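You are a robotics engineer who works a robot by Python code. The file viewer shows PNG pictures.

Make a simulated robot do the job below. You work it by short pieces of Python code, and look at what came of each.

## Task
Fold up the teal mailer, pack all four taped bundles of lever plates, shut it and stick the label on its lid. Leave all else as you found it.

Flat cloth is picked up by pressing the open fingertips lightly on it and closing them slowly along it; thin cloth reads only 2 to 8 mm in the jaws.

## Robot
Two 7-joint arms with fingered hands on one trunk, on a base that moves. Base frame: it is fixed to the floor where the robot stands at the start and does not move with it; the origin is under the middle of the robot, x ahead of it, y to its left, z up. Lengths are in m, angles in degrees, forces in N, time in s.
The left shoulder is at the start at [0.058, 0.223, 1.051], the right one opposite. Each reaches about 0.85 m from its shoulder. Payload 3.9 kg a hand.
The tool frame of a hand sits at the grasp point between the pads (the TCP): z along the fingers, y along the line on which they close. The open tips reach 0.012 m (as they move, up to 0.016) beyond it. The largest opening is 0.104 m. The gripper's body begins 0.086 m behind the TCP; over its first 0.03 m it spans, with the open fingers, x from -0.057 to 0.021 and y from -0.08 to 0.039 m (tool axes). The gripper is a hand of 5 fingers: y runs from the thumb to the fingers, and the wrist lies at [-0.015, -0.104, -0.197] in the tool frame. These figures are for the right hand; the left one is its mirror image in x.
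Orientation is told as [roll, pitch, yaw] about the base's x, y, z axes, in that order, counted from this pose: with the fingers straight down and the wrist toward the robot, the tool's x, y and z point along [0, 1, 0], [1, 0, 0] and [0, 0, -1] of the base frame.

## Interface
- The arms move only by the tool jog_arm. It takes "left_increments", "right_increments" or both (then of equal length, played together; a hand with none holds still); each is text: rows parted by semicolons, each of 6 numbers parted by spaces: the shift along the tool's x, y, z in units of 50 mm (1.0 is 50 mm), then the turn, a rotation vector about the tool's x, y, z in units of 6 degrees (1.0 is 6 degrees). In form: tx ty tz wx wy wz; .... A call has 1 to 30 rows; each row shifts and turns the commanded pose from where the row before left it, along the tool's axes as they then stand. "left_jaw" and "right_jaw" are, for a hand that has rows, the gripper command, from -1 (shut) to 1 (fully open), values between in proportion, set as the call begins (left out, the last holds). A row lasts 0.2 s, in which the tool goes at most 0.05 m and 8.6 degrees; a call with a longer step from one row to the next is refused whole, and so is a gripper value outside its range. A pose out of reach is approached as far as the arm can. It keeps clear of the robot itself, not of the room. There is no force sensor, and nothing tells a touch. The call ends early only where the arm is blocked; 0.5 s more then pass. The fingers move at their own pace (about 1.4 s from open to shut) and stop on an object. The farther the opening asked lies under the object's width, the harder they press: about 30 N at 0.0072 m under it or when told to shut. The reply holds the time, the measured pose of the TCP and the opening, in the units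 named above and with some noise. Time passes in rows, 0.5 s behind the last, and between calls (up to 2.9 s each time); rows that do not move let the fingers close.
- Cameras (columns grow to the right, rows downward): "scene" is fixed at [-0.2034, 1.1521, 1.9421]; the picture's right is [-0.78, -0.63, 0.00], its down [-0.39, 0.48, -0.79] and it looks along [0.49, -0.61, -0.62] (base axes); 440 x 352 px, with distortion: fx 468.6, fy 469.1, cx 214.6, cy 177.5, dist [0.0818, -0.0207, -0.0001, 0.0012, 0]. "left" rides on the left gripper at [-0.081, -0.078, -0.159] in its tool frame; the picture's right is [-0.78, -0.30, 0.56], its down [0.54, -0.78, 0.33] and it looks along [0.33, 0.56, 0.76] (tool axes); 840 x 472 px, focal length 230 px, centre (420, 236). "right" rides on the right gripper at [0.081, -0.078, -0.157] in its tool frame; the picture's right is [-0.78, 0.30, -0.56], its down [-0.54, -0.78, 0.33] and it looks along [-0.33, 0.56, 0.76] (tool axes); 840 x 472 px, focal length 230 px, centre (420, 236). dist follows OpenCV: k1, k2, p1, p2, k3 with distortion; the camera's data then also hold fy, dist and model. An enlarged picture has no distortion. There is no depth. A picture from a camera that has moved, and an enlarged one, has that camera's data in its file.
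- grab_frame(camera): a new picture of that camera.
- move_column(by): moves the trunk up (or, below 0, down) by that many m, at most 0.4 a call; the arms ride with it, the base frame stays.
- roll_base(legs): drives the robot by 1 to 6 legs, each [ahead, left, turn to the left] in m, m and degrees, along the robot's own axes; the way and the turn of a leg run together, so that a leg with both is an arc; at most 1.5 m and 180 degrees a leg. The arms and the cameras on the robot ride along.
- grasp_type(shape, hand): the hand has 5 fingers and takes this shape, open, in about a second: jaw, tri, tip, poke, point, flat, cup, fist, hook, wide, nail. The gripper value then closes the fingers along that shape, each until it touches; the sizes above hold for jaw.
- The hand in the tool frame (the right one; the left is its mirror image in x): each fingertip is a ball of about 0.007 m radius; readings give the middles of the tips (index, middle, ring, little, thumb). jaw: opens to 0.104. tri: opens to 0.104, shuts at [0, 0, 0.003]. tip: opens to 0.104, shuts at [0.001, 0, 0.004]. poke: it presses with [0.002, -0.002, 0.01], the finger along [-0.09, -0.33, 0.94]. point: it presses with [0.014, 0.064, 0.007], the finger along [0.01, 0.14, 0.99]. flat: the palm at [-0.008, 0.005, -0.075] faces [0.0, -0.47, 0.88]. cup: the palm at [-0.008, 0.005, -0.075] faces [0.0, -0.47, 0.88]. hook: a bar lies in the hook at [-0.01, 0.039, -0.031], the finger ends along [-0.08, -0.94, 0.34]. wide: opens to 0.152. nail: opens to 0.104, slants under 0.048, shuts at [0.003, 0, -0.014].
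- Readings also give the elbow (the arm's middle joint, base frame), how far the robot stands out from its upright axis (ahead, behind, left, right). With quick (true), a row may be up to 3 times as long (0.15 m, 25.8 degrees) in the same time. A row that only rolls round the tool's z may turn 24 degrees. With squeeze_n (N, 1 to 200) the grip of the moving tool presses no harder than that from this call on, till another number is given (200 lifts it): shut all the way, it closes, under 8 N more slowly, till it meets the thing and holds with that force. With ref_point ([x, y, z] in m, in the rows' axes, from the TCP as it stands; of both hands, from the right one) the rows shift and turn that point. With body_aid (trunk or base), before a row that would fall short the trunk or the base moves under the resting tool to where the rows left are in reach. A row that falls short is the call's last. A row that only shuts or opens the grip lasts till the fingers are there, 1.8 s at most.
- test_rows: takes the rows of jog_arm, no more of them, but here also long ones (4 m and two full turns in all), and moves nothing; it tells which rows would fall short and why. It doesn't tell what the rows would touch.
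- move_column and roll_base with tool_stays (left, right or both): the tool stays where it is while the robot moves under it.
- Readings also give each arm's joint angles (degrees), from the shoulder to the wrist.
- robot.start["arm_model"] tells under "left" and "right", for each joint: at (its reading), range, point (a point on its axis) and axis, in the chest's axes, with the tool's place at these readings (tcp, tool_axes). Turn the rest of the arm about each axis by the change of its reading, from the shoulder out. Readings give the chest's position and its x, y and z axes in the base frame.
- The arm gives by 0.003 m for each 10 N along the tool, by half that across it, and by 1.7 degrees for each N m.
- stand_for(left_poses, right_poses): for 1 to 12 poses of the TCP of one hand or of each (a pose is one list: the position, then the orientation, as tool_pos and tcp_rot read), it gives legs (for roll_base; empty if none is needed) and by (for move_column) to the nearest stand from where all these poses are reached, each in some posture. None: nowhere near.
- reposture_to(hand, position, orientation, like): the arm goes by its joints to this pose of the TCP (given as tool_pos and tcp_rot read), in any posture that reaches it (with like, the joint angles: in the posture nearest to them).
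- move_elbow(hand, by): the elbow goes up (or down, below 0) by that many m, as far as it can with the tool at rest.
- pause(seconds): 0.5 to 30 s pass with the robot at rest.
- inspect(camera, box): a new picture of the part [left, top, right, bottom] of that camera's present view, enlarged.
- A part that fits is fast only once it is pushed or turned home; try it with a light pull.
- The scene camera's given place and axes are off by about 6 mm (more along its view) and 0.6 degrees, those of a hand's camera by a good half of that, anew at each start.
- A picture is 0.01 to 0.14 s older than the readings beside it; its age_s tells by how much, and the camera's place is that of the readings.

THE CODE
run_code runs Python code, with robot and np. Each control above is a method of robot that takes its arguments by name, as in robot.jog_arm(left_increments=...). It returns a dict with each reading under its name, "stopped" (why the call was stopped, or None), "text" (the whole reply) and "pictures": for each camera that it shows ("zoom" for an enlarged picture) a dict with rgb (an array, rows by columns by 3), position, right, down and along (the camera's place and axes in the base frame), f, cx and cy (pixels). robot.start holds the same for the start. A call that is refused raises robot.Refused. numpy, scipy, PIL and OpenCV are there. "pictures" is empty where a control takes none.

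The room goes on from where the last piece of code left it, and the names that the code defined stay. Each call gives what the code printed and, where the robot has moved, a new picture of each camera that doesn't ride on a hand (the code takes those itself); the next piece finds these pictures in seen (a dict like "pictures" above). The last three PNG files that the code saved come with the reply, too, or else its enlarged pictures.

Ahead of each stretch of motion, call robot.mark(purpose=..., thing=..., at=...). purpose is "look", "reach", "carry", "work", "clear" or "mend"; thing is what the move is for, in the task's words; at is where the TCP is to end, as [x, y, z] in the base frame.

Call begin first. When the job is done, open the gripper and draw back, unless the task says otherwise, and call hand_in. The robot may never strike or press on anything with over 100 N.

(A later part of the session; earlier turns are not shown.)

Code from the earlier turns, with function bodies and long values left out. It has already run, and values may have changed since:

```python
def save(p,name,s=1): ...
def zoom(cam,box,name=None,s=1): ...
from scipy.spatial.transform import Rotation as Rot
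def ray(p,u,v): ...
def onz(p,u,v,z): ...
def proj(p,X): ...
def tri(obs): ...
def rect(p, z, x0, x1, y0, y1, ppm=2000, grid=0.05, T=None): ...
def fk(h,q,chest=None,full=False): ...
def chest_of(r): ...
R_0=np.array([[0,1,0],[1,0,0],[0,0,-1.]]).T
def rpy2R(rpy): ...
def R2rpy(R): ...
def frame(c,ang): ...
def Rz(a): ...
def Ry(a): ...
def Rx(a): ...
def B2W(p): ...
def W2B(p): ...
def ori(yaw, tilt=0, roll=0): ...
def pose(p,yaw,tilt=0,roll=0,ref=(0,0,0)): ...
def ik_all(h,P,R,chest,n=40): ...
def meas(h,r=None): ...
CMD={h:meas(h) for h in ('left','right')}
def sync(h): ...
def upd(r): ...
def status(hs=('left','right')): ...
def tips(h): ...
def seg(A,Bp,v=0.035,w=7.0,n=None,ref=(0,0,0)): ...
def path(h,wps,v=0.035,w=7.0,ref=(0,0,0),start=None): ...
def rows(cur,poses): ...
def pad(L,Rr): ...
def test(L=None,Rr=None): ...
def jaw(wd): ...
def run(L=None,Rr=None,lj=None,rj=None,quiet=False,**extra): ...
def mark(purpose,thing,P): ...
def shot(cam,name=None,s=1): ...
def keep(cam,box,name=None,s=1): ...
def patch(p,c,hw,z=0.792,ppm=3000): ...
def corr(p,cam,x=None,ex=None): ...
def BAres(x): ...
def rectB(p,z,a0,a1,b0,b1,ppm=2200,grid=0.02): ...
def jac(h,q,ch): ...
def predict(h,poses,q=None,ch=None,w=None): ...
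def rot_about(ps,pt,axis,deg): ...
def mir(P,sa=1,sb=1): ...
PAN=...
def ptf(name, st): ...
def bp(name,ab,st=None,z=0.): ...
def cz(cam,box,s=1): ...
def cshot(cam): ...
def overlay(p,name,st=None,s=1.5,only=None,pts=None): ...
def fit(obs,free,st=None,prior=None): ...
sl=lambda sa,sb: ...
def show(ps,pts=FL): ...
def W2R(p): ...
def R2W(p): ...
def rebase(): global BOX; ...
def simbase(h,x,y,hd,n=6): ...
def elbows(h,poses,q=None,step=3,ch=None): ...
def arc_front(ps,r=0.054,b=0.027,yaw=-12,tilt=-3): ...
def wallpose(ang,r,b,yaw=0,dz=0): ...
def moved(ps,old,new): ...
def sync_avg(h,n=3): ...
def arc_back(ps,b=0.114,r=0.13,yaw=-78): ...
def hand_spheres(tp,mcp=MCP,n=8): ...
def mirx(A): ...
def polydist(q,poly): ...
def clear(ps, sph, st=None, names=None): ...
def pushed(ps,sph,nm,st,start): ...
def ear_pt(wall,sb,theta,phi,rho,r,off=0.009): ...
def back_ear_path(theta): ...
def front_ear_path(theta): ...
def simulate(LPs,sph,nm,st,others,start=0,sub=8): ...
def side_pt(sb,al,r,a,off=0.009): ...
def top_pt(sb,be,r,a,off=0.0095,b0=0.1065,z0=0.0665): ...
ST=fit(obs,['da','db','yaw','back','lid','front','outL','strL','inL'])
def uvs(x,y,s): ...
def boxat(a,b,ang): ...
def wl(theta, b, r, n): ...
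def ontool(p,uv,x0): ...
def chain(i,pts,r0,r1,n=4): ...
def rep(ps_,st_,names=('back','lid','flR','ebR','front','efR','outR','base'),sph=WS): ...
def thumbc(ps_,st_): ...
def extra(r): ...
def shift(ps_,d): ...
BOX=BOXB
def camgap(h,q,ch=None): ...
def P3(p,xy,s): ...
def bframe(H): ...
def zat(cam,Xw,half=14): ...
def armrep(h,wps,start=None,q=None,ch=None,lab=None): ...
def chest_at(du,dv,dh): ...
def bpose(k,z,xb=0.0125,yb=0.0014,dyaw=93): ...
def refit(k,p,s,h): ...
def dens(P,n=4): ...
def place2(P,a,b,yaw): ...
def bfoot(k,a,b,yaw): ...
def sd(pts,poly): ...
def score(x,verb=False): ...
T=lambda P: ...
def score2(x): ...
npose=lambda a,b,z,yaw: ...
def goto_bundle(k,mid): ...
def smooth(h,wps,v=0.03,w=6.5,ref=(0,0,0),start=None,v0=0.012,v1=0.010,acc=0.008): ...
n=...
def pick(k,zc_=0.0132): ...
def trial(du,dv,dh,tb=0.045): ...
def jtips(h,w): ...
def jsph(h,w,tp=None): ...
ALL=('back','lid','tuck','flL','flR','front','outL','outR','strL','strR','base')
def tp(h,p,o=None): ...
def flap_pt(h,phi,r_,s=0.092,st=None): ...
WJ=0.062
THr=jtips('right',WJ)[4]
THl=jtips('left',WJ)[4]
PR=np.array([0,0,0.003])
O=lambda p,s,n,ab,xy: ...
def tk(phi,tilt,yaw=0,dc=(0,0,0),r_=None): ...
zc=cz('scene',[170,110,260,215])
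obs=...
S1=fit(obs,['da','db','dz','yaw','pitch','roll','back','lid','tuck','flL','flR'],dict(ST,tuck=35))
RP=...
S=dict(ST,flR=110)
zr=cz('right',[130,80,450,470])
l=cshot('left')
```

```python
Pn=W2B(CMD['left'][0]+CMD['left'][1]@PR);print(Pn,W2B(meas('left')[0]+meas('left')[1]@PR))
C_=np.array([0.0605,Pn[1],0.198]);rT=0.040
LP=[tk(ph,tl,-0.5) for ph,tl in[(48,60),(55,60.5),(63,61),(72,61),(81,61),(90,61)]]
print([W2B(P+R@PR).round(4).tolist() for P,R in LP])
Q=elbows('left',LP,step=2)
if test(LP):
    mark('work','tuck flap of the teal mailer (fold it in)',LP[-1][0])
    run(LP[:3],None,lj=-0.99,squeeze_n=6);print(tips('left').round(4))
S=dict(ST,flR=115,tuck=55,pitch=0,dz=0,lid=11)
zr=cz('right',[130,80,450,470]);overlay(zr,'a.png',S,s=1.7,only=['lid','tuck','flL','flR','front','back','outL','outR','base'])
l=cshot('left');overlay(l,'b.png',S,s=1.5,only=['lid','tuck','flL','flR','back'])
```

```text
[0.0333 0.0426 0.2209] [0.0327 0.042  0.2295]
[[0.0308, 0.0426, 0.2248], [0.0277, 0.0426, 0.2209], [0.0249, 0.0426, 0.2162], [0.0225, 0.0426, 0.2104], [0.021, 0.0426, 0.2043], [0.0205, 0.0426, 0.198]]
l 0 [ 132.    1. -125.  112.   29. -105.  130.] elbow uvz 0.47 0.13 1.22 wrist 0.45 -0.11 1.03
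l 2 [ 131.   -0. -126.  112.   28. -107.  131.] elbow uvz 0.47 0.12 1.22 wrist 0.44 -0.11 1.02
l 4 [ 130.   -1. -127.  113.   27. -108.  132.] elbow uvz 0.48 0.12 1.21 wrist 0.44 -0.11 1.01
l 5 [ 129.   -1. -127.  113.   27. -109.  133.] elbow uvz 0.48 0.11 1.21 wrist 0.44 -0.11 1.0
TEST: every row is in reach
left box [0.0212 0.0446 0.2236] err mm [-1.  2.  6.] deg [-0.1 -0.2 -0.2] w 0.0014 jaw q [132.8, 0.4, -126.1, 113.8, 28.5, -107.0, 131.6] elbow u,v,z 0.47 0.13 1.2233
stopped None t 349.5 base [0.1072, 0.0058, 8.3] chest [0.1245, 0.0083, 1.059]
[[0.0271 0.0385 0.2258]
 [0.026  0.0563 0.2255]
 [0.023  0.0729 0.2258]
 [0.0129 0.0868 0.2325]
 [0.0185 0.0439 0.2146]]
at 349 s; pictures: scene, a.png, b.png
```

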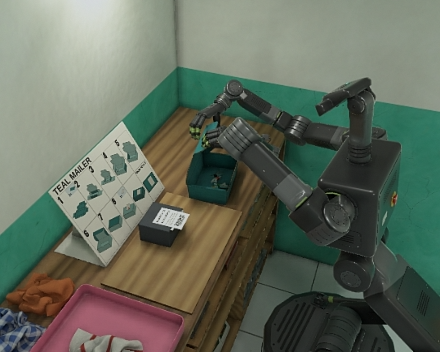

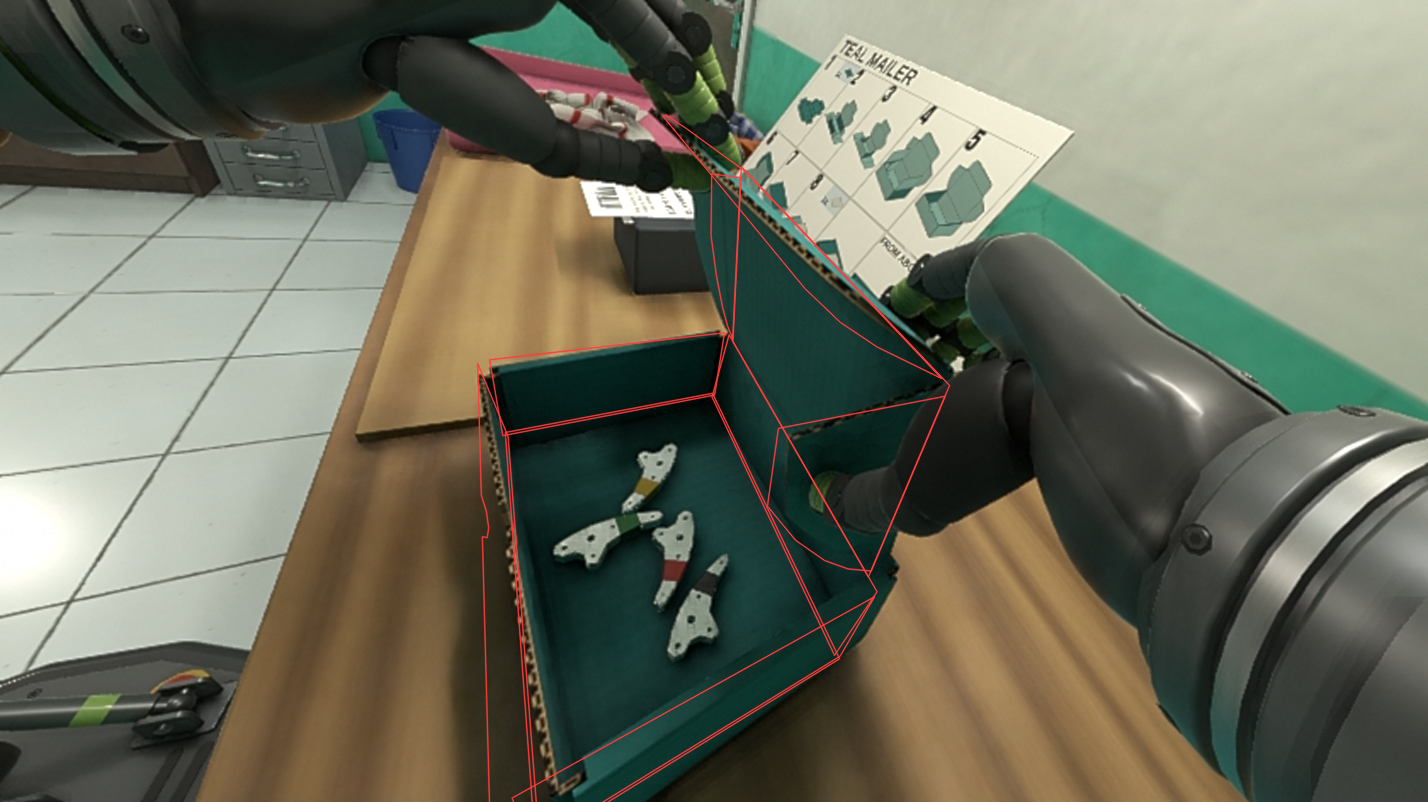

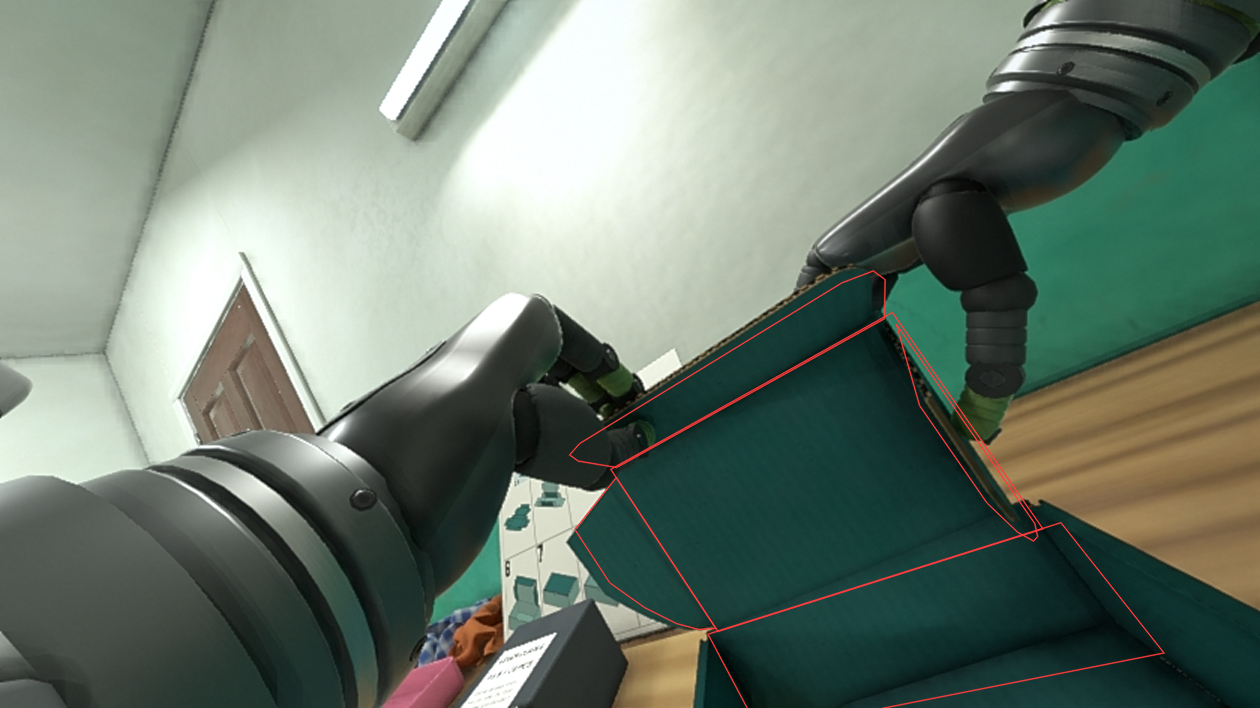

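```python
save(zr,'a.png',2.0)
zc=cz('scene',[170,110,260,215]);save(zc,'b.png',2.3)
save(l,'c.png',1.5)
```

```text
at 349 s; pictures: a.png, b.png, c.png
```

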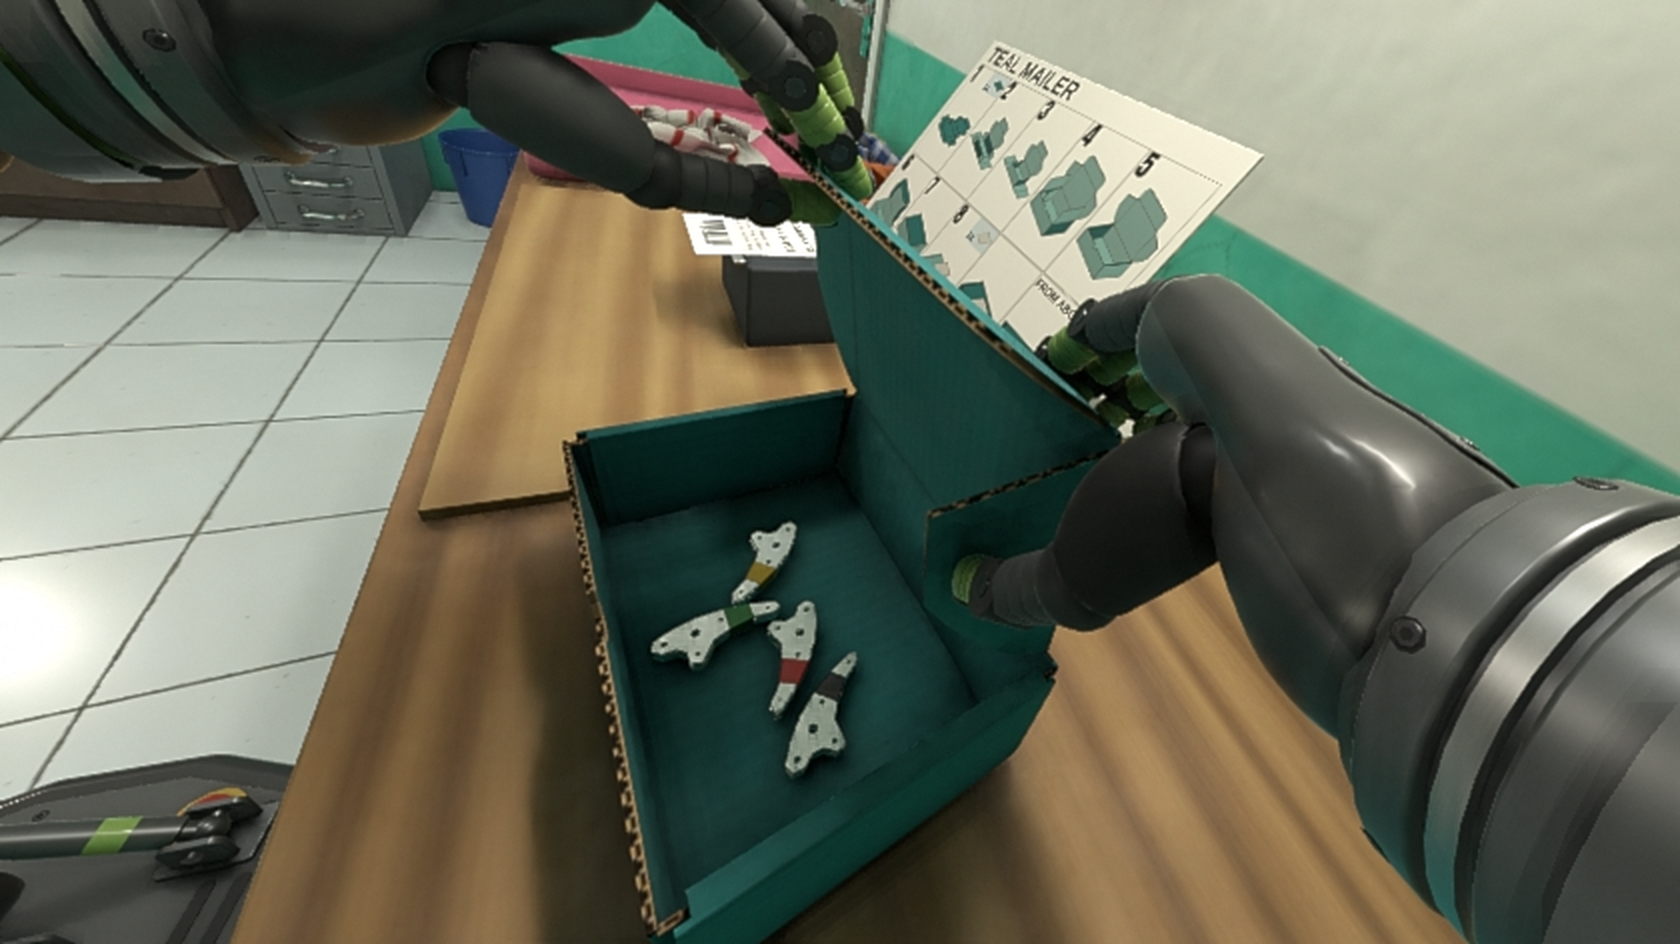

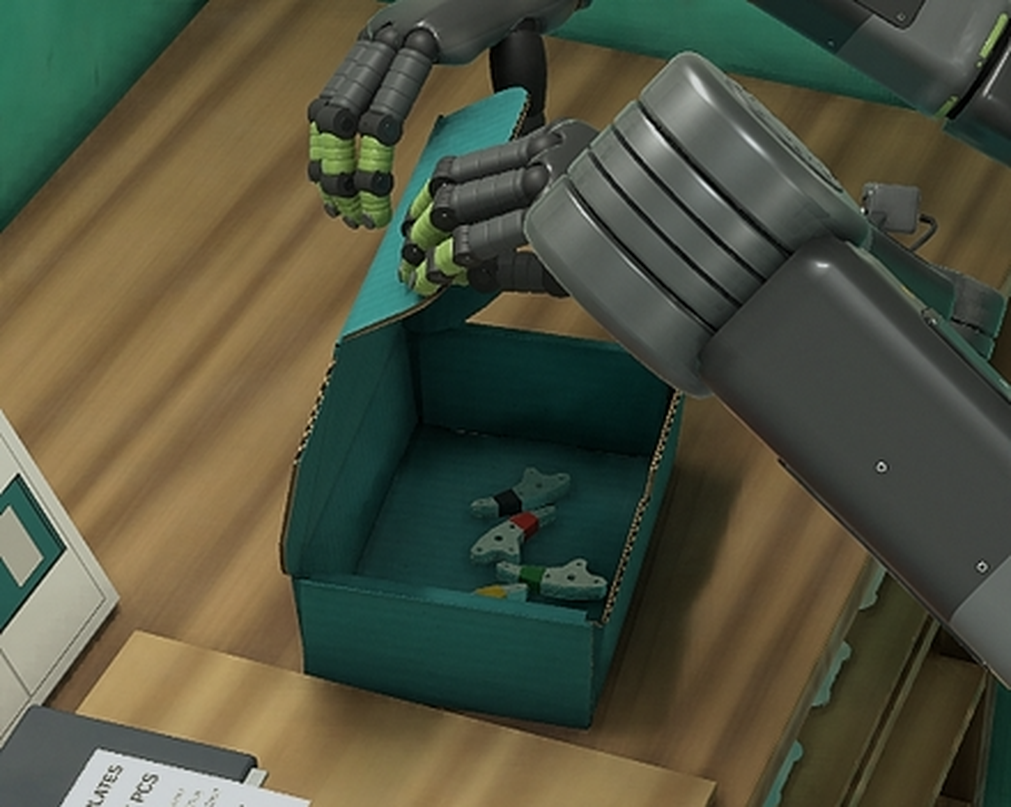

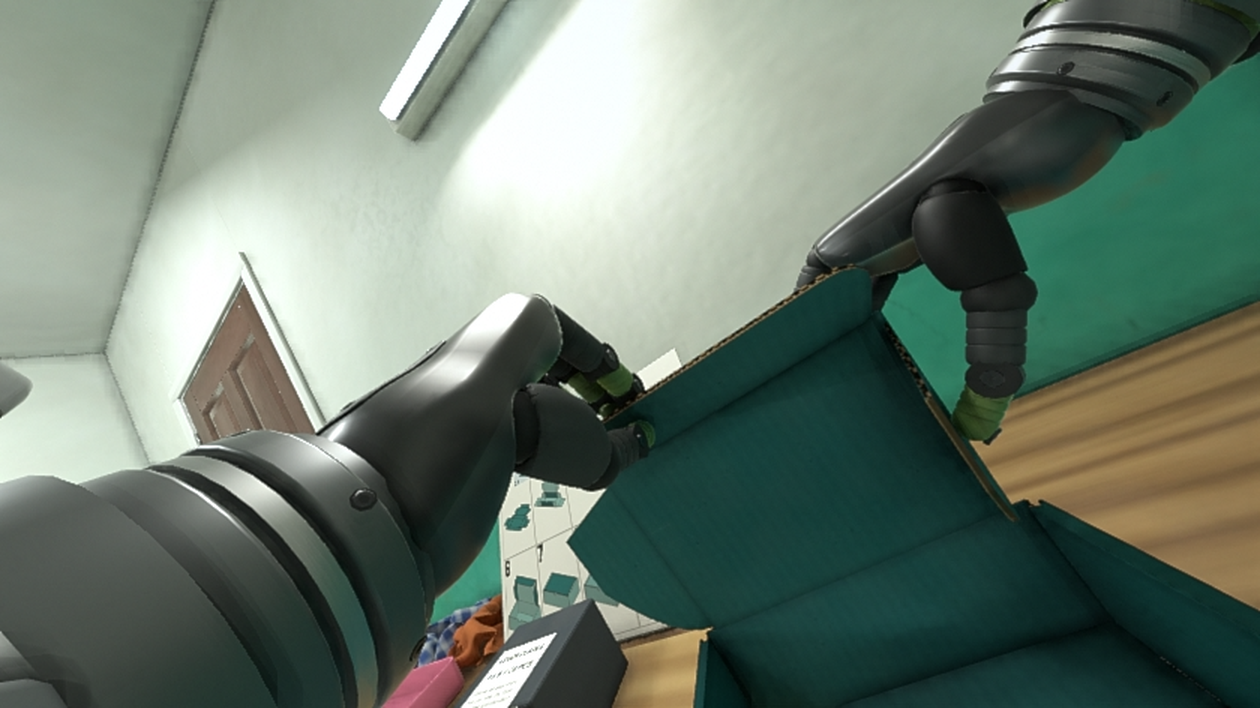

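```python
obs=[O(zr,2,'front',(-0.1355,-0.1055),(650,935)),O(zr,2,'front',(-0.1355,0.1055),(566,444)),O(zr,2,'base',(0.0695,-0.1085),(1018,752)),O(zr,2,'back',(0.1345,0.1055),(851,394)),
O(zr,2,'flR',(0.245,-0.1535),(929,515)),O(zr,2,'flR',(0.195,-0.1535),(925,604)),O(zr,2,'lid',(0.27,-0.0975),(1119,438)),O(zr,2,'tuck',(0.3295,-0.075),(955,300)),O(zr,2,'tuck',(0.3295,0.075),(768,132)),
O(l,1.5,'lid',(0.27,-0.0975),(877,311)),O(l,1.5,'flR',(0.245,-0.1535),(927,393)),O(l,1.5,'flR',(0.195,-0.1535),(1010,518)),O(l,1.5,'flL',(0.245,0.1535),(567,541)),O(l,1.5,'back',(0.1345,-0.1055),(1028,502)),O(l,1.5,'back',(0.1345,0.1055),(708,630)),
O(zc,2.3,'front',(-0.1355,0.1055),(604,624)),O(zc,2.3,'flL',(0.245,0.1535),(296,463)),O(zc,2.3,'lid',(0.27,0.0975),(337,343)),O(zc,2.3,'lid',(0.27,-0.0975),(441,116)),O(zc,2.3,'back',(0.1345,0.1055),(292,575)),O(zc,2.3,'tuck',(0.3295,-0.075),(528,100)),O(zc,2.3,'base',(-0.0695,0.1085),(588,727))]
S1=fit(obs,['da','db','dz','yaw','pitch','roll','back','lid','tuck','flL','flR'],dict(ST,tuck=45,flR=110,pitch=0,dz=0))
overlay(zr,'a.png',S1,s=1.7,only=['lid','tuck','flL','flR','front','back','outL','outR','base'])
print(bp('base',[(0.0695,0.045),(-0.0695,0.045)],S1),bp('lid',[(0.1345,0.045),(0.27,0.045)],S1),bp('tuck',[(0.3295,0.045)],S1))
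print(robot.test_rows(left_increments='0 0 0 0 0 0')['text'],(B2W(tips('left'))).round(3).tolist())
```

```text
{'da': 0.0085, 'db': -0.005, 'dz': 0.0015, 'yaw': 3.8, 'pitch': 0.2, 'roll': -1.6, 'back': 85.4, 'lid': 14.2, 'tuck': 47.1, 'flL': -0.7, 'flR': 108.1} res mm [ 0.8  1.5  1.   3.8  1.1  1.2  1.6  4.   2.   0.6  1.7 13.2  1.4  0.5  4.   0.6  1.1  2.3  1.2  0.9  1.7  1.8]
[[ 0.0749  0.0445  0.0029]
 [-0.0638  0.0352  0.0024]] [[0.0785 0.0465 0.0663]
 [0.0552 0.0487 0.1997]] [[0.006  0.0463 0.2314]]
every row is in reach
left fingertips at the last pose, as now bent (base frame): [[0.676, 0.096, 1.021], [0.668, 0.111, 1.02], [0.659, 0.126, 1.021], [0.645, 0.135, 1.028], [0.666, 0.098, 1.01]] [[0.673, 0.096, 1.026], [0.665, 0.112, 1.026], [0.656, 0.127, 1.026], [0.642, 0.136, 1.032], [0.663, 0.098, 1.015]]
at 349 s; pictures: scene, a.png
```

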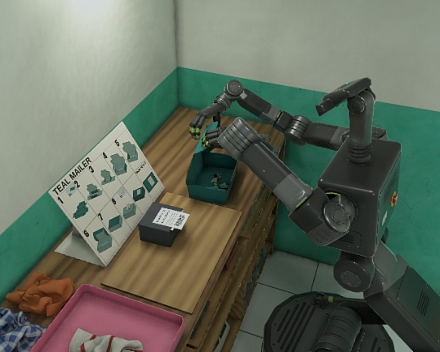

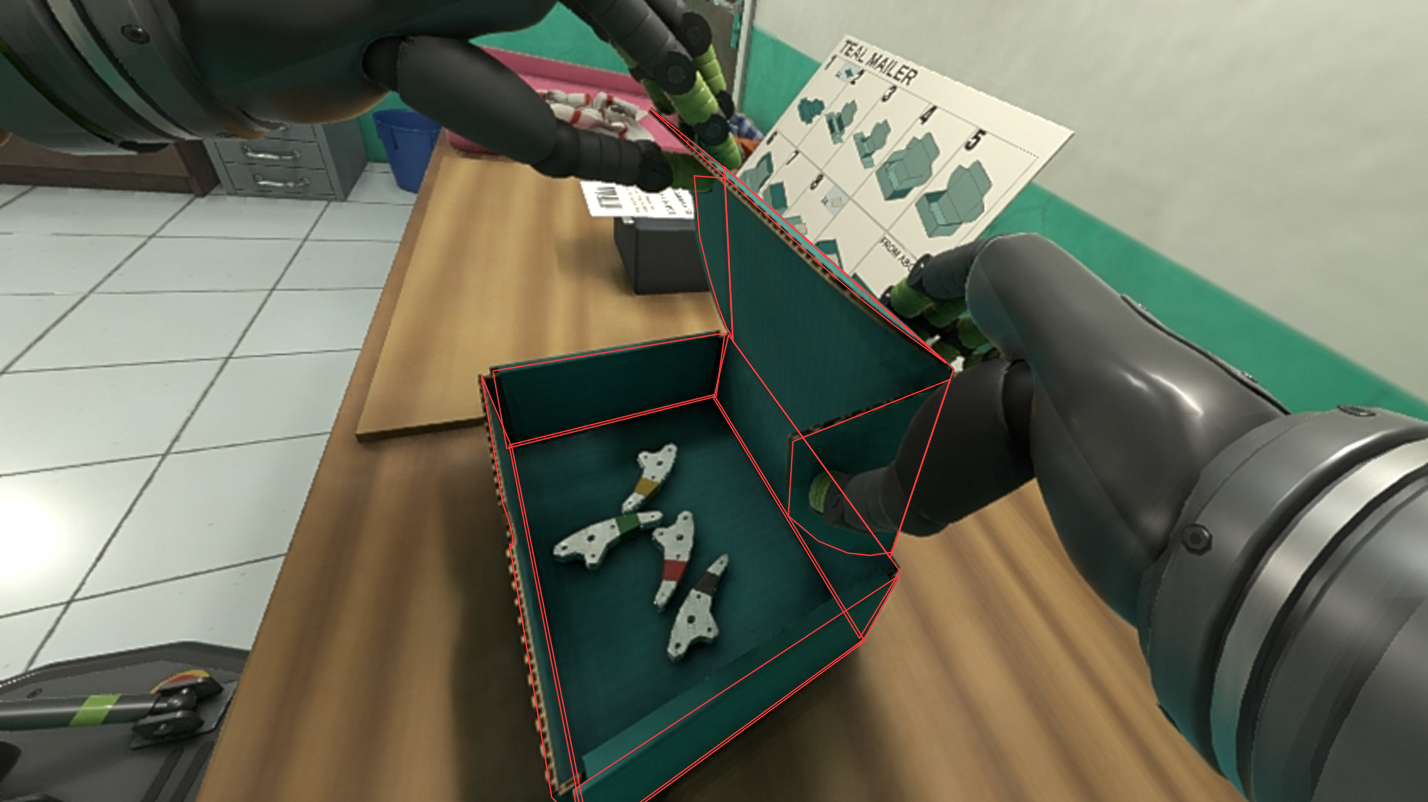

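```python
ST.update(S1);ST.update(roll=0,pitch=0,dz=0);rebase()
for k,sg in(('flL',1),('flR',-1)):
    PAN[k]=(PAN[k][0],PAN[k][1],[(a if a!=0.243 else 0.246,b) for a,b in PAN[k][2]])
SR=dict(ST,flR=60,tuck=25,lid=10)
print(bp('lid',[(0.1345,0.0),(0.27,0.0)],SR),bp('tuck',[(0.3295,0.0)],SR),bp('flR',[(0.246,-0.1535)],SR))
def ypr(R):
    M=Rz(BOX['ang']).T@R@R_0.T;y,p,r=Rot.from_matrix(M).as_euler('ZYX',degrees=True);return np.round([y,-p,r],1)
for h in('left','right'): print(h,W2B(CMD[h][0]).round(4),ypr(CMD[h][1]))
def gap(pl,pr,wl,wr):
    A=jsph('left',wl);B_=jsph('right',wr)
    Xa=np.array([pl[0]+pl[1]@c for _,c,_r in A]);Xb=np.array([pr[0]+pr[1]@c for _,c,_r in B_])
    return round(float((np.linalg.norm(Xa[:,None]-Xb[None],axis=2)-np.array([x[2] for x in A])[:,None]-np.array([x[2] for x in B_])[None]).min()),3)
lm=pose(W2B(meas('left')[0]),*ypr(CMD['left'][1]));pl_=W2B(lm[0])
LP=[lm,shift(lm,[-0.004,0,0.005])]+smooth('left',[pose(pl_+[-0.045,0.02,0.03],-10,54,-3),pose([-0.02,0.19,0.235],-30,38,-14),tp('left',[0.055,0.215,0.165],(42,27,23)),tp('left',[0.095,0.19,0.154])],v=0.032,w=7,start=shift(lm,[-0.004,0,0.005]),v1=0.012)
th=W2B(CMD['right'][0]+CMD['right'][1]@THr);print(th)
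RP=smooth('right',[tp('right',th+[0.012,-0.035,0.004],ypr(CMD['right'][1])),tp('right',th+[0.02,-0.06,0.05],(38,27,23)),pose([0.03,-0.11,0.285],22,36,13),pose([0.008,-0.03,0.29],5,48,3),pose([0.012,0.012,0.278],0,50,0)],v=0.028,w=6,v1=0.012)
print(len(LP),len(RP));L2,R2,n=pad(LP,RP)
for i in range(n):
    print(i,'gap',gap(L2[i],R2[i],min(WJ,0.015*(i+1)),WJ),end=' L ');rep(L2[i],SR if i>2 else ST,ALL,jsph('left',min(WJ,0.015*(i+1))));print('     R',end=' ');rep(R2[i],SR,ALL,jsph('right',WJ))
Q=elbows('right',RP,step=3);print([camgap('right',q) for q in Q]);Q=elbows('left',LP,step=3);test(LP,RP)
```

```text
box in room [0.0197 0.1596 0.    ] 7.7
[[0.0735 0.     0.0659]
 [0.0607 0.     0.2008]] [[0.0307 0.     0.2516]] [[ 0.0153 -0.1244  0.1724]]
left [0.0169 0.0466 0.2176] [-4.3 61.   0. ]
right [ 0.0482 -0.0648  0.1639] [41.2 25.  25. ]
[ 0.0216 -0.0867  0.1454]
Traceback (most recent call last):
  File "code199", line 17, in <module>
    RP=smooth('right',[tp('right',th+[0.012,-0.035,0.004],ypr(CMD['right'][1])),tp('right',th+[0.02,-0.06,0.05],(38,27,23)),pose([0.03,-0.11,0.285],22,36,13),pose([0.008,-0.03,0.29],5,48,3),pose([0.012,0.012,0.278],0,50,0)],v=0.028,w=6,v1=0.012)
                       ~~^^^^^^^^^^^^^^^^^^^^^^^^^^^^^^^^^^^^^^^^^^^^^^^^^^^^^^
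  File "code182", line 6, in tp
    y,t,r_=o or FO_;s=1 if h=='right' else -1
           ^^^^^^^^
ValueError: The truth value of an array with more than one element is ambiguous. Use a.any() or a.all()
at 349 s; pictures: none, as the robot has not moved
```

```python
RP=smooth('right',[tp('right',th+[0.012,-0.035,0.004],tuple(ypr(CMD['right'][1]))),tp('right',th+[0.02,-0.06,0.05],(38,27,23)),pose([0.03,-0.11,0.285],22,36,13),pose([0.008,-0.03,0.29],5,48,3),pose([0.012,0.012,0.278],0,50,0)],v=0.028,w=6,v1=0.012)
print(len(LP),len(RP));L2,R2,n=pad(LP,RP)
for i in range(n):
    print(i,'gap',gap(L2[i],R2[i],min(WJ,0.015*(i+1)),WJ),end=' L ');rep(L2[i],SR if i>2 else ST,ALL,jsph('left',min(WJ,0.015*(i+1))));print('     R',end=' ');rep(R2[i],SR,ALL,jsph('right',WJ))
Q=elbows('right',RP,step=3);print([camgap('right',q) for q in Q]);Q=elbows('left',LP,step=3);test(LP,RP)
```

```text
17 16
0 gap 0.099 L zmin 0.188 {'tuck': (np.float64(6.4), 4, 1)}
     R zmin 0.138 {'lid': (np.float64(1.2), 0, -1), 'tuck': (np.float64(6.9), 0, -1), 'flR': (np.float64(-7.7), 4, 1)}
1 gap 0.12 L zmin 0.193 {'tuck': (np.float64(11.9), 4, 1)}
     R zmin 0.140 {'lid': (np.float64(7.6), 0, -1), 'flR': (np.float64(-7.0), 4, -1)}
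2 gap 0.144 L zmin 0.199 {}
     R zmin 0.155 {'flR': (np.float64(9.8), 4, -1)}
3 gap 0.163 L zmin 0.204 {}
     R zmin 0.178 {}
4 gap 0.176 L zmin 0.213 {}
     R zmin 0.200 {}
5 gap 0.183 L zmin 0.213 {}
     R zmin 0.220 {}
6 gap 0.196 L zmin 0.212 {}
     R zmin 0.238 {}
7 gap 0.215 L zmin 0.210 {}
     R zmin 0.250 {}
8 gap 0.234 L zmin 0.206 {}
     R zmin 0.253 {}
9 gap 0.244 L zmin 0.202 {}
     R zmin 0.253 {}
10 gap 0.24 L zmin 0.194 {}
     R zmin 0.253 {}
11 gap 0.228 L zmin 0.181 {}
     R zmin 0.253 {}
12 gap 0.214 L zmin 0.170 {}
     R zmin 0.252 {}
13 gap 0.198 L zmin 0.159 {}
     R zmin 0.249 {}
14 gap 0.182 L zmin 0.152 {}
     R zmin 0.243 {}
15 gap 0.172 L zmin 0.148 {}
     R zmin 0.239 {}
16 gap 0.173 L zmin 0.147 {}
     R zmin 0.239 {}
r 0 [ 80.  21. -30.  53.  99. -83. -34.] elbow uvz 0.4 -0.41 0.96 wrist 0.68 -0.42 1.08
r 3 [ 88.  21. -30.  41.  99. -85. -40.] elbow uvz 0.41 -0.41 1.01 wrist 0.69 -0.46 1.11
r 6 [ 82.  30. -29.  72.  92. -71. -17.] elbow uvz 0.37 -0.46 0.98 wrist 0.61 -0.44 1.17
r 9 [ 75.  38. -30.  99.  72. -58.   9.] elbow uvz 0.33 -0.49 0.96 wrist 0.52 -0.38 1.17
r 12 [ 73.  33. -36. 118.  34. -64.  38.] elbow uvz 0.35 -0.46 0.94 wrist 0.47 -0.28 1.15
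r 15 [ 73.  22. -45. 122.   9. -77.  47.] elbow uvz 0.38 -0.41 0.93 wrist 0.45 -0.19 1.12
[0.095, 0.091, 0.089, 0.089, 0.096, 0.103, 0.106, 0.107, 0.107, 0.107, 0.107, 0.107, 0.107, 0.107, 0.107, 0.107]
l 0 [ 133.    0. -126.  113.   29. -107.  131.] elbow uvz 0.47 0.12 1.22 wrist 0.44 -0.11 1.03
l 3 [ 137.    5. -122.  121.   31. -104.  130.] elbow uvz 0.46 0.15 1.25 wrist 0.41 -0.08 1.06
l 6 [ 144.   27. -121.  137.   27.  -84.  126.] elbow uvz 0.44 0.28 1.26 wrist 0.4 0.02 1.1
l 9 [ 152.   60. -133.  139.   24.  -42.  107.] elbow uvz 0.36 0.44 1.19 wrist 0.45 0.16 1.12
l 12 [ 152.   56. -147.  115.   38.   -3.   93.] elbow uvz 0.37 0.42 1.2 wrist 0.56 0.21 1.1
l 15 [ 142.   39. -152.   91.   41.   21.   99.] elbow uvz 0.43 0.35 1.22 wrist 0.66 0.21 1.09
l 16 [ 140.   37. -152.   87.   41.   24.  100.] elbow uvz 0.44 0.34 1.21 wrist 0.68 0.2 1.08
TEST: every row is in reach
at 349 s; pictures: scene
```

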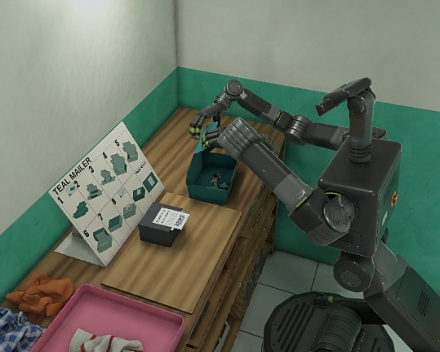

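```python
mark('reach','tuck flap of the teal mailer (hold it for the left flap)',pose([0.04,0.015,0.236],0,50)[0])
run([shift(lm,[0,0,-0.002])],RP[:3])
run([lm,lm]+LP[1:],RP[3:],lj=jaw(WJ),squeeze_n=15)
zr=cshot('right');overlay(zr,'a.png',SR,s=1.5,only=['lid','tuck','flL','flR','front','back','outL','outR'])
l=cshot('left');overlay(l,'b.png',SR,s=1.5,only=['lid','tuck','flL','flR','front','back','outL','outR'])
zc=cz('scene',[160,100,270,215]);overlay(zc,'c.png',SR,s=2.3,only=['lid','tuck','flL','flR','front','back','outL','outR'])
```

```text
left box [0.0159 0.0499 0.2262] err mm [-0.1  1.2  4.6] deg [-0.   0.  -0.2] w 0.0011 jaw q [133.2, 0.9, -125.8, 114.3, 28.7, -106.9, 131.3] elbow u,v,z 0.47 0.13 1.2272
right box [ 0.0647 -0.1159  0.1807] err mm [-0.1 -2.3 -0.3] deg [0.2 0.2 0.1] w 0.0606 jaw q [85.1, 20.5, -29.3, 43.0, 99.1, -85.7, -39.6] elbow u,v,z 0.4 -0.41 0.996
stopped None t 350.6 base [0.1073, 0.0058, 8.3] chest [0.1259, 0.0088, 1.0591]
left box [0.1218 0.1659 0.1712] err mm [ 1.7 -0.5 -1.3] deg [ 0.1 -0.1  0.1] w 0.0616 jaw q [112.1, 52.8, -103.1, 87.9, 131.4, -25.7, -12.6] elbow u,v,z 0.44 0.39 1.0964
right box [0.0121 0.0117 0.277 ] err mm [ 0.1 -0.3 -1. ] deg [0.1 0.3 0. ] w 0.0606 jaw q [72.3, 21.6, -44.1, 122.2, 9.4, -77.8, 46.0] elbow u,v,z 0.38 -0.41 0.924
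stopped None t 355.9 base [0.1072, 0.0058, 8.3] chest [0.1254, 0.0101, 1.0589]
at 356 s; pictures: scene, a.png, b.png, c.png
```

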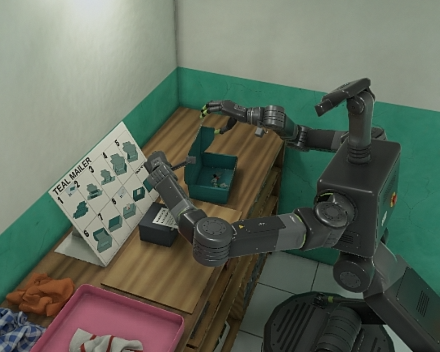

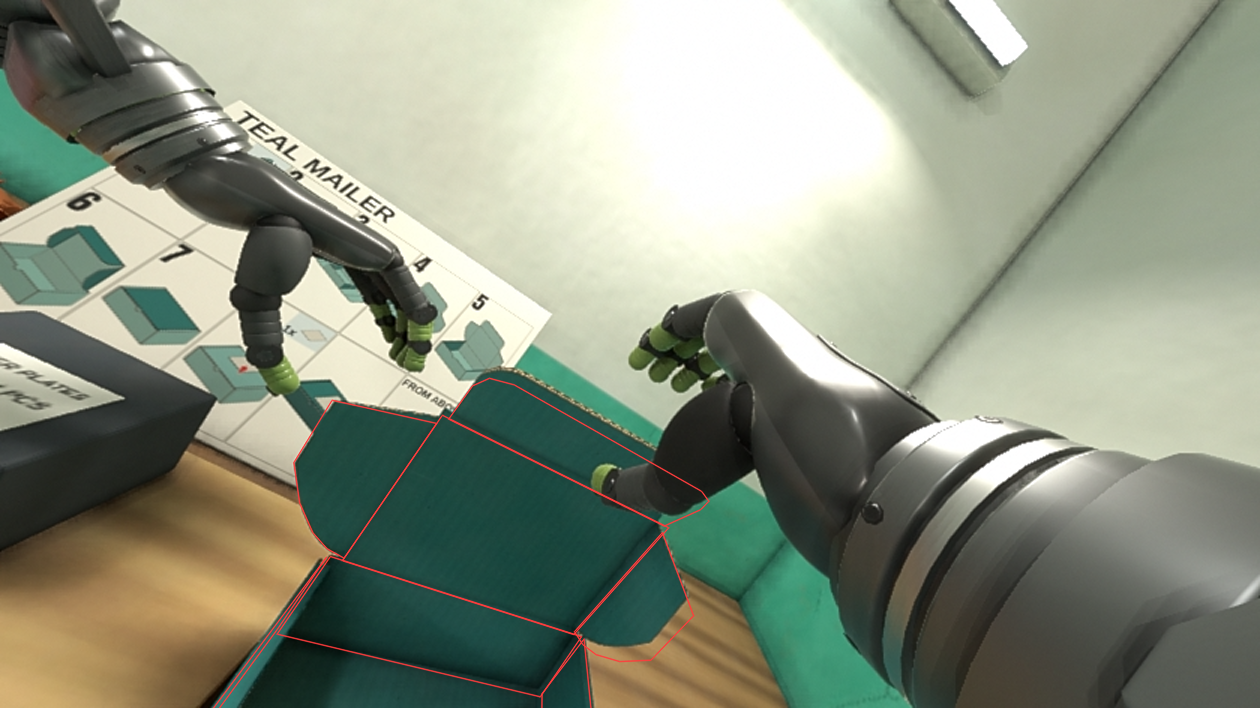

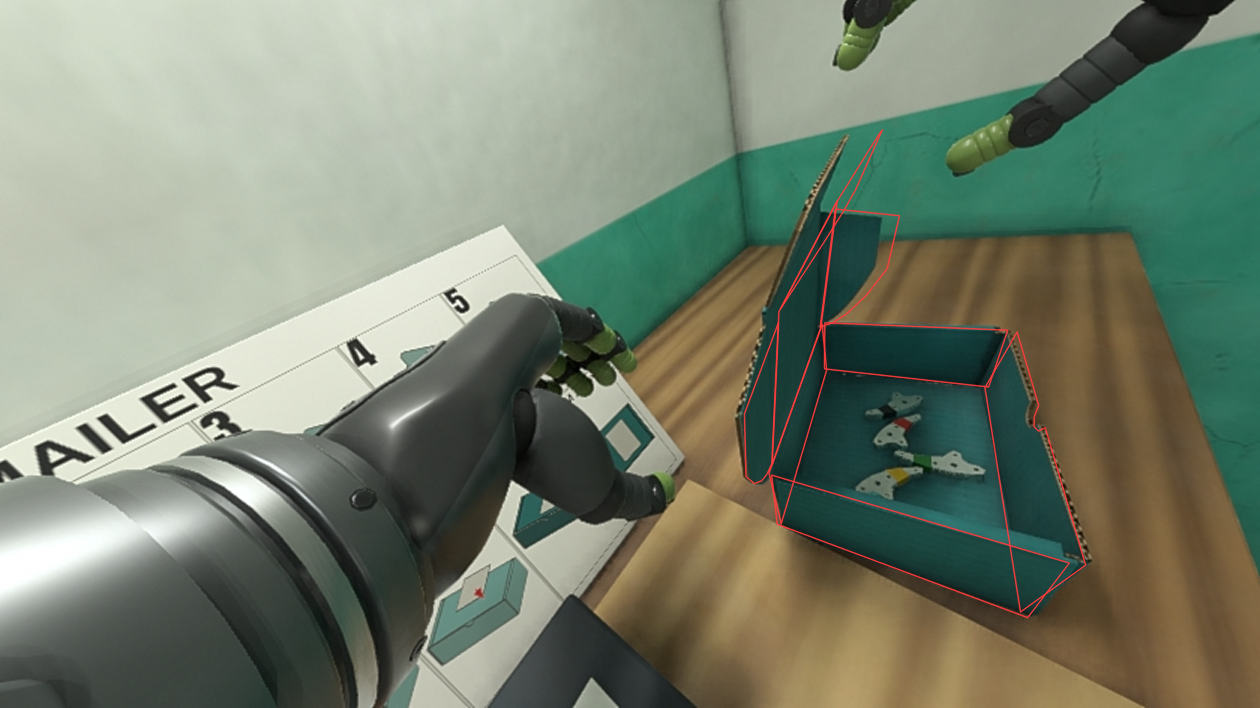

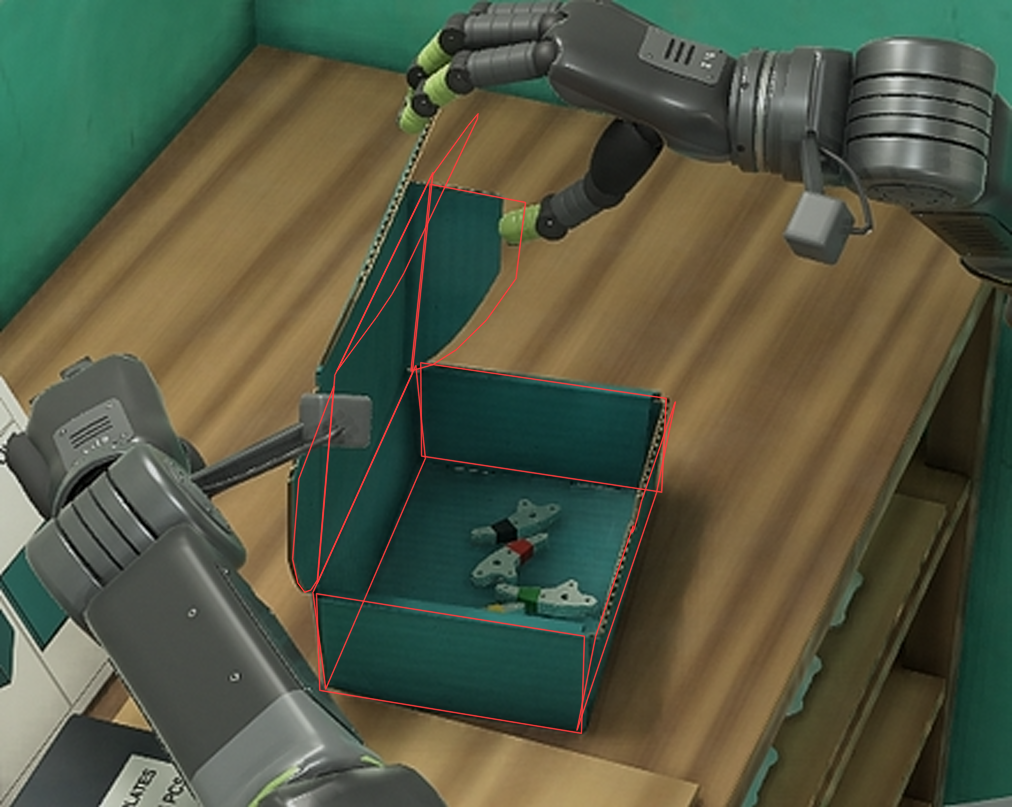

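```python
obs=[O(l,1.5,'front',(-0.1355,0.1055),(1090,559)),O(l,1.5,'front',(-0.1355,-0.1055),(1013,333)),O(l,1.5,'base',(-0.0695,0.1085),(1032,617)),O(l,1.5,'tuck',(0.3295,-0.075),(847,137)),O(l,1.5,'flR',(0.246,-0.1535),(882,217)),O(l,1.5,'flR',(0.195,-0.1535),(877,267)),O(l,1.5,'lid',(0.27,0.0975),(763,313)),O(l,1.5,'flL',(0.246,0.1535),(737,418)),O(l,1.5,'back',(0.1345,0.1055),(770,477)),
O(zr,1.5,'flL',(0.246,0.1535),(331,402)),O(zr,1.5,'flL',(0.195,0.1535),(295,465)),O(zr,1.5,'lid',(0.27,0.0975),(443,409)),O(zr,1.5,'back',(0.1345,0.1055),(329,556)),O(zr,1.5,'flR',(0.246,-0.1535),(686,597)),O(zr,1.5,'flR',(0.195,-0.1535),(651,642)),O(zr,1.5,'tuck',(0.3295,0.075),(505,369)),
O(zc,2.3,'lid',(0.27,0.0975),(318,372)),O(zc,2.3,'flL',(0.246,0.1535),(289,478)),O(zc,2.3,'flR',(0.246,-0.1535),(503,197)),O(zc,2.3,'base',(-0.0695,0.1085),(585,731)),O(zc,2.3,'base',(0.0695,0.1085),(323,691)),O(zc,2.3,'front',(-0.1355,-0.1055),(669,399)),O(zc,2.3,'front',(-0.1355,0.1055),(597,635))]
S1=fit(obs,['da','db','yaw','front','back','lid','tuck','flL','flR'],SR)
ST.update(S1);rebase();print(bp('lid',[(0.1345,0.0),(0.27,0.0)]),bp('tuck',[(0.3295,0.0)]))
overlay(l,'b.png',s=1.5,only=['lid','tuck','flL','flR','front','back','outL','outR'])
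```

```text
{'da': -0.0006, 'db': -0.0001, 'yaw': 1.4, 'front': 83.9, 'back': 82.2, 'lid': 9.8, 'tuck': 20.2, 'flL': 2.4, 'flR': 61.3} res mm [1.8 3.2 0.1 4.4 2.5 1.2 1.2 1.8 2.7 3.2 3.6 0.8 1.3 1.2 3.2 8.1 1.1 1.5 0.5 0.3 2.1 0.5 1.4]
box in room [0.0191 0.1595 0.    ] 9.1
[[0.0771 0.     0.0656]
 [0.0723 0.     0.201 ]] [[0.05   0.     0.2557]]
at 356 s; pictures: b.png
```

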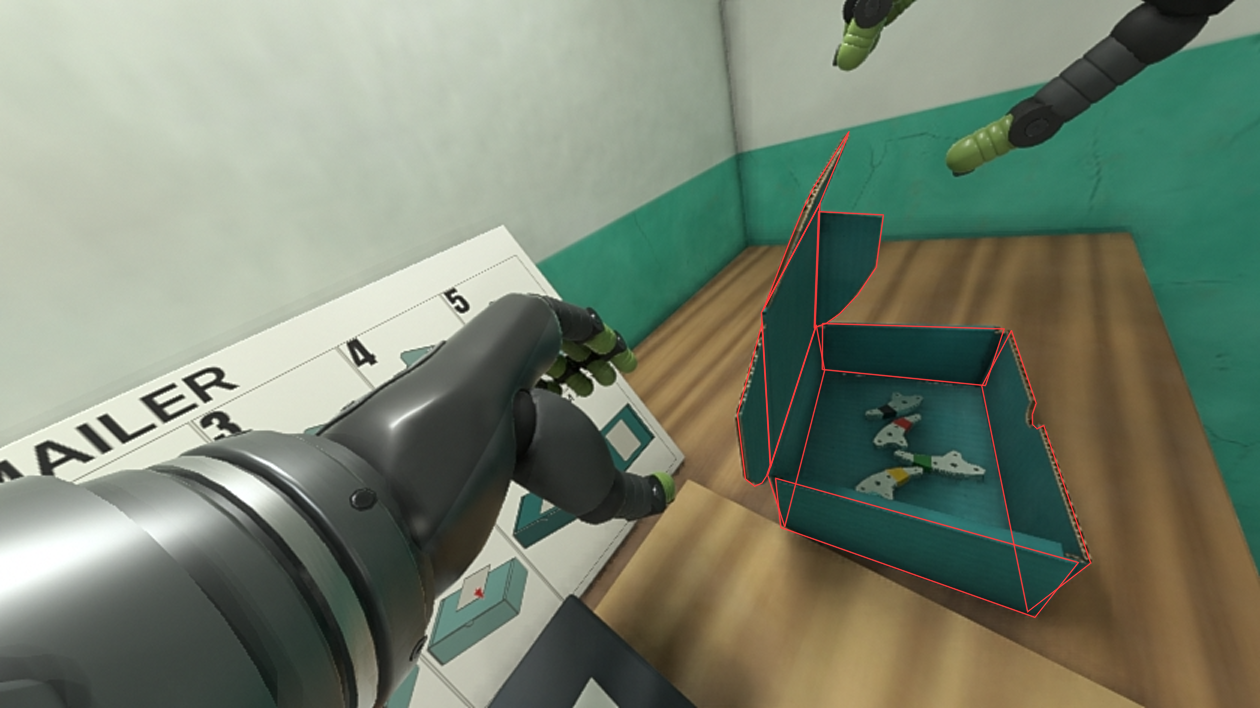

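```python
C_=bp('lid',(0.27,0.025));rT=0.043
t1=tk(22,45)
RP=smooth('right',[pose([0.042,0.022,0.264],0,47,0,PR),t1],v=0.018,w=5,ref=PR,v1=0.008)
LP=smooth('left',[tp('left',[0.099,0.168,0.153]),tp('left',[0.093,0.145,0.152])],v=0.012,w=3,ref=THl,v0=0.008,v1=0.008)
for i,p_ in enumerate(RP): rep(p_,ST,ALL,jsph('right',max(0.02,WJ-0.015*i)))
for p_ in LP: rep(p_,ST,ALL,jsph('left',WJ))
print(gap(tp('left',flap_pt('left',112,0.033,0.086)),tk(55,72),WJ,0))
fut=[t1,tk(55,72),tk(100,82)];armrep('right',fut)
if test(LP,RP):
    run(LP,RP,rj=jaw(0.02),squeeze_n=15);print(tips('right').round(4))
l=cshot('left');overlay(l,'b.png',s=1.5,only=['lid','tuck','flL','flR','front','back','outL','outR'])
```

```text
zmin 0.237 {}
zmin 0.237 {}
zmin 0.234 {}
zmin 0.227 {'tuck': (np.float64(6.1), 2, -1)}
zmin 0.221 {'tuck': (np.float64(3.7), 3, -1)}
zmin 0.146 {}
zmin 0.146 {}
zmin 0.145 {}
zmin 0.145 {'flL': (np.float64(10.7), 4, -1)}
zmin 0.144 {'flL': (np.float64(6.1), 4, -1)}
0.043
r 0 [ 72.  18. -47. 112.  11. -73.  45.] err 0 elb [ 0.39 -0.39  0.92] wr [ 0.5  -0.17  1.11] cam 0.107
r 1 [ 51.  20. -47. 118. -31. -46.  60.] err 0 elb [ 0.32 -0.39  0.83] wr [ 0.47 -0.18  0.99] cam 0.107
r 2 [ 37.  15. -40. 113. -61. -29.  77.] err 0 elb [ 0.27 -0.35  0.78] wr [ 0.47 -0.18  0.92] cam 0.107
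TEST: every row is in reach
left box [0.1215 0.1204 0.1699] err mm [ 3.4 -1.  -0.6] deg [-0.1  0.2 -0. ] w 0.0616 jaw q [115.2, 46.9, -108.3, 88.5, 126.1, -19.4, -2.7] elbow u,v,z 0.46 0.37 1.1122
right box [0.0563 0.0229 0.2405] err mm [ 2.2 -2.1 -2.5] deg [ 0.   0.1 -0.1] w 0.0223 jaw q [71.9, 18.0, -46.4, 112.4, 10.5, -72.8, 44.1] elbow u,v,z 0.39 -0.39 0.9208
stopped None t 357.3 base [0.1072, 0.0058, 8.3] chest [0.1257, 0.0101, 1.0589]
[[ 0.0687  0.0289  0.2473]
 [ 0.0696  0.0112  0.2502]
 [ 0.0699 -0.0046  0.2525]
 [ 0.0615 -0.0185  0.263 ]
 [ 0.0465  0.0238  0.2284]]
at 357 s; pictures: scene, b.png
```

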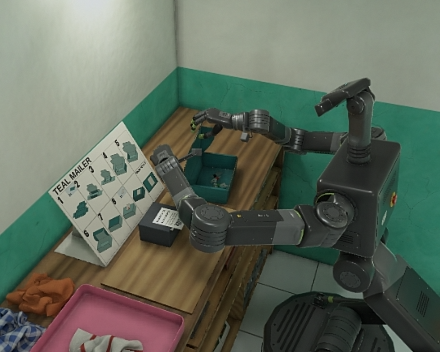

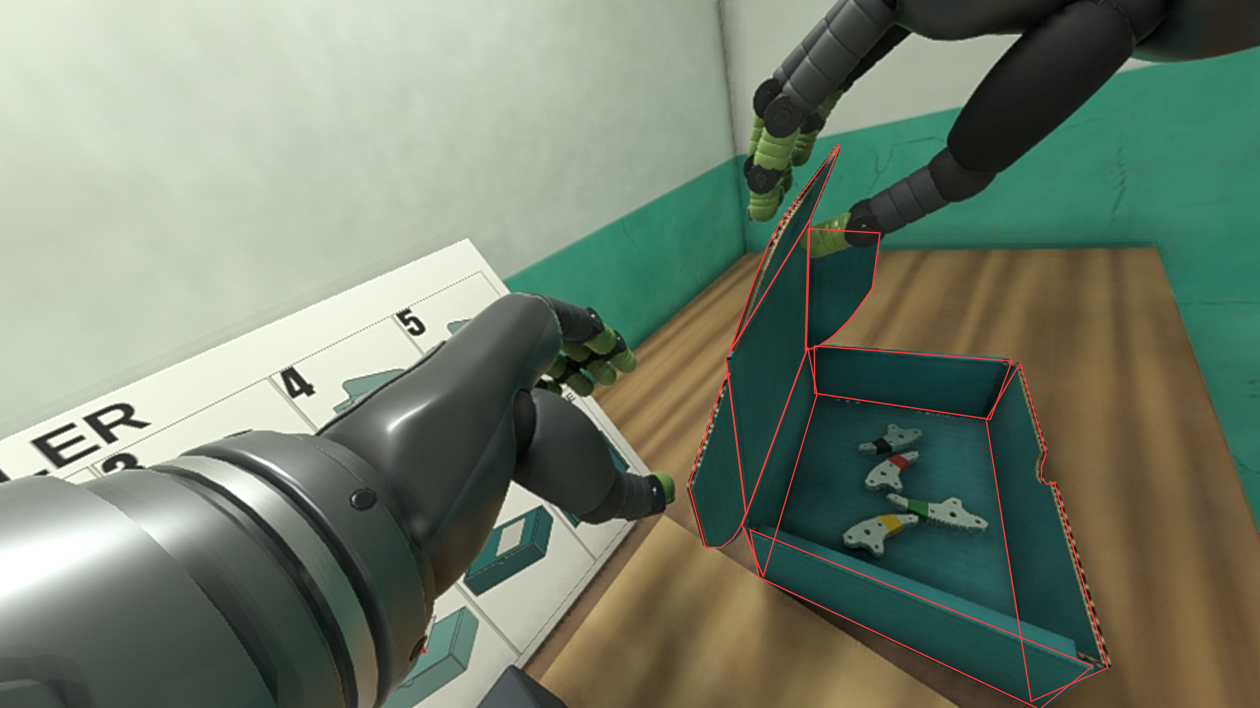

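```python
mark('work','tuck flap of the teal mailer (fold it in and hold the box)',tk(52,72)[0])
run(None,[CMD['right']],rj=-1,squeeze_n=15,quiet=True)
P0=W2B(CMD['right'][0]+CMD['right'][1]@PR);rr=0.040
def tk2(ph,tl,ex,da=0):
    f,f0=np.radians([ph,22]);return pose(P0+[-rr*(np.sin(f)-np.sin(f0))-0.002+da,0.001,rr*(np.cos(f)-np.cos(f0))-ex],0,tl,0,PR)
RP=[tk2(*x) for x in[(24,47,0.003),(30,53,0.004),(37,59,0.004),(44,65,0.004),(52,71,0.004)]]
if test(None,RP):
    run(None,RP);print(tips('right').round(4))
S=dict(ST,tuck=50)
l=cshot('left');overlay(l,'b.png',S,s=1.5,only=['lid','tuck','flL','flR','front','back','outL','outR'])
```

```text
TEST: every row is in reach
right box [0.0328 0.0256 0.2286] err mm [-2.  -0.4  3.2] deg [-0.3 -0.   0.1] w 0.0014 jaw q [51.8, 20.4, -47.2, 118.7, -28.8, -48.0, 58.9] elbow u,v,z 0.32 -0.39 0.8348
stopped None t 361.2 base [0.1072, 0.0058, 8.3] chest [0.124, 0.0095, 1.0597]
[[ 0.0378  0.032   0.2323]
 [ 0.0368  0.0151  0.2319]
 [ 0.0351 -0.0019  0.2326]
 [ 0.0248 -0.0175  0.2413]
 [ 0.032   0.0247  0.2194]]
at 361 s; pictures: scene, b.png
```

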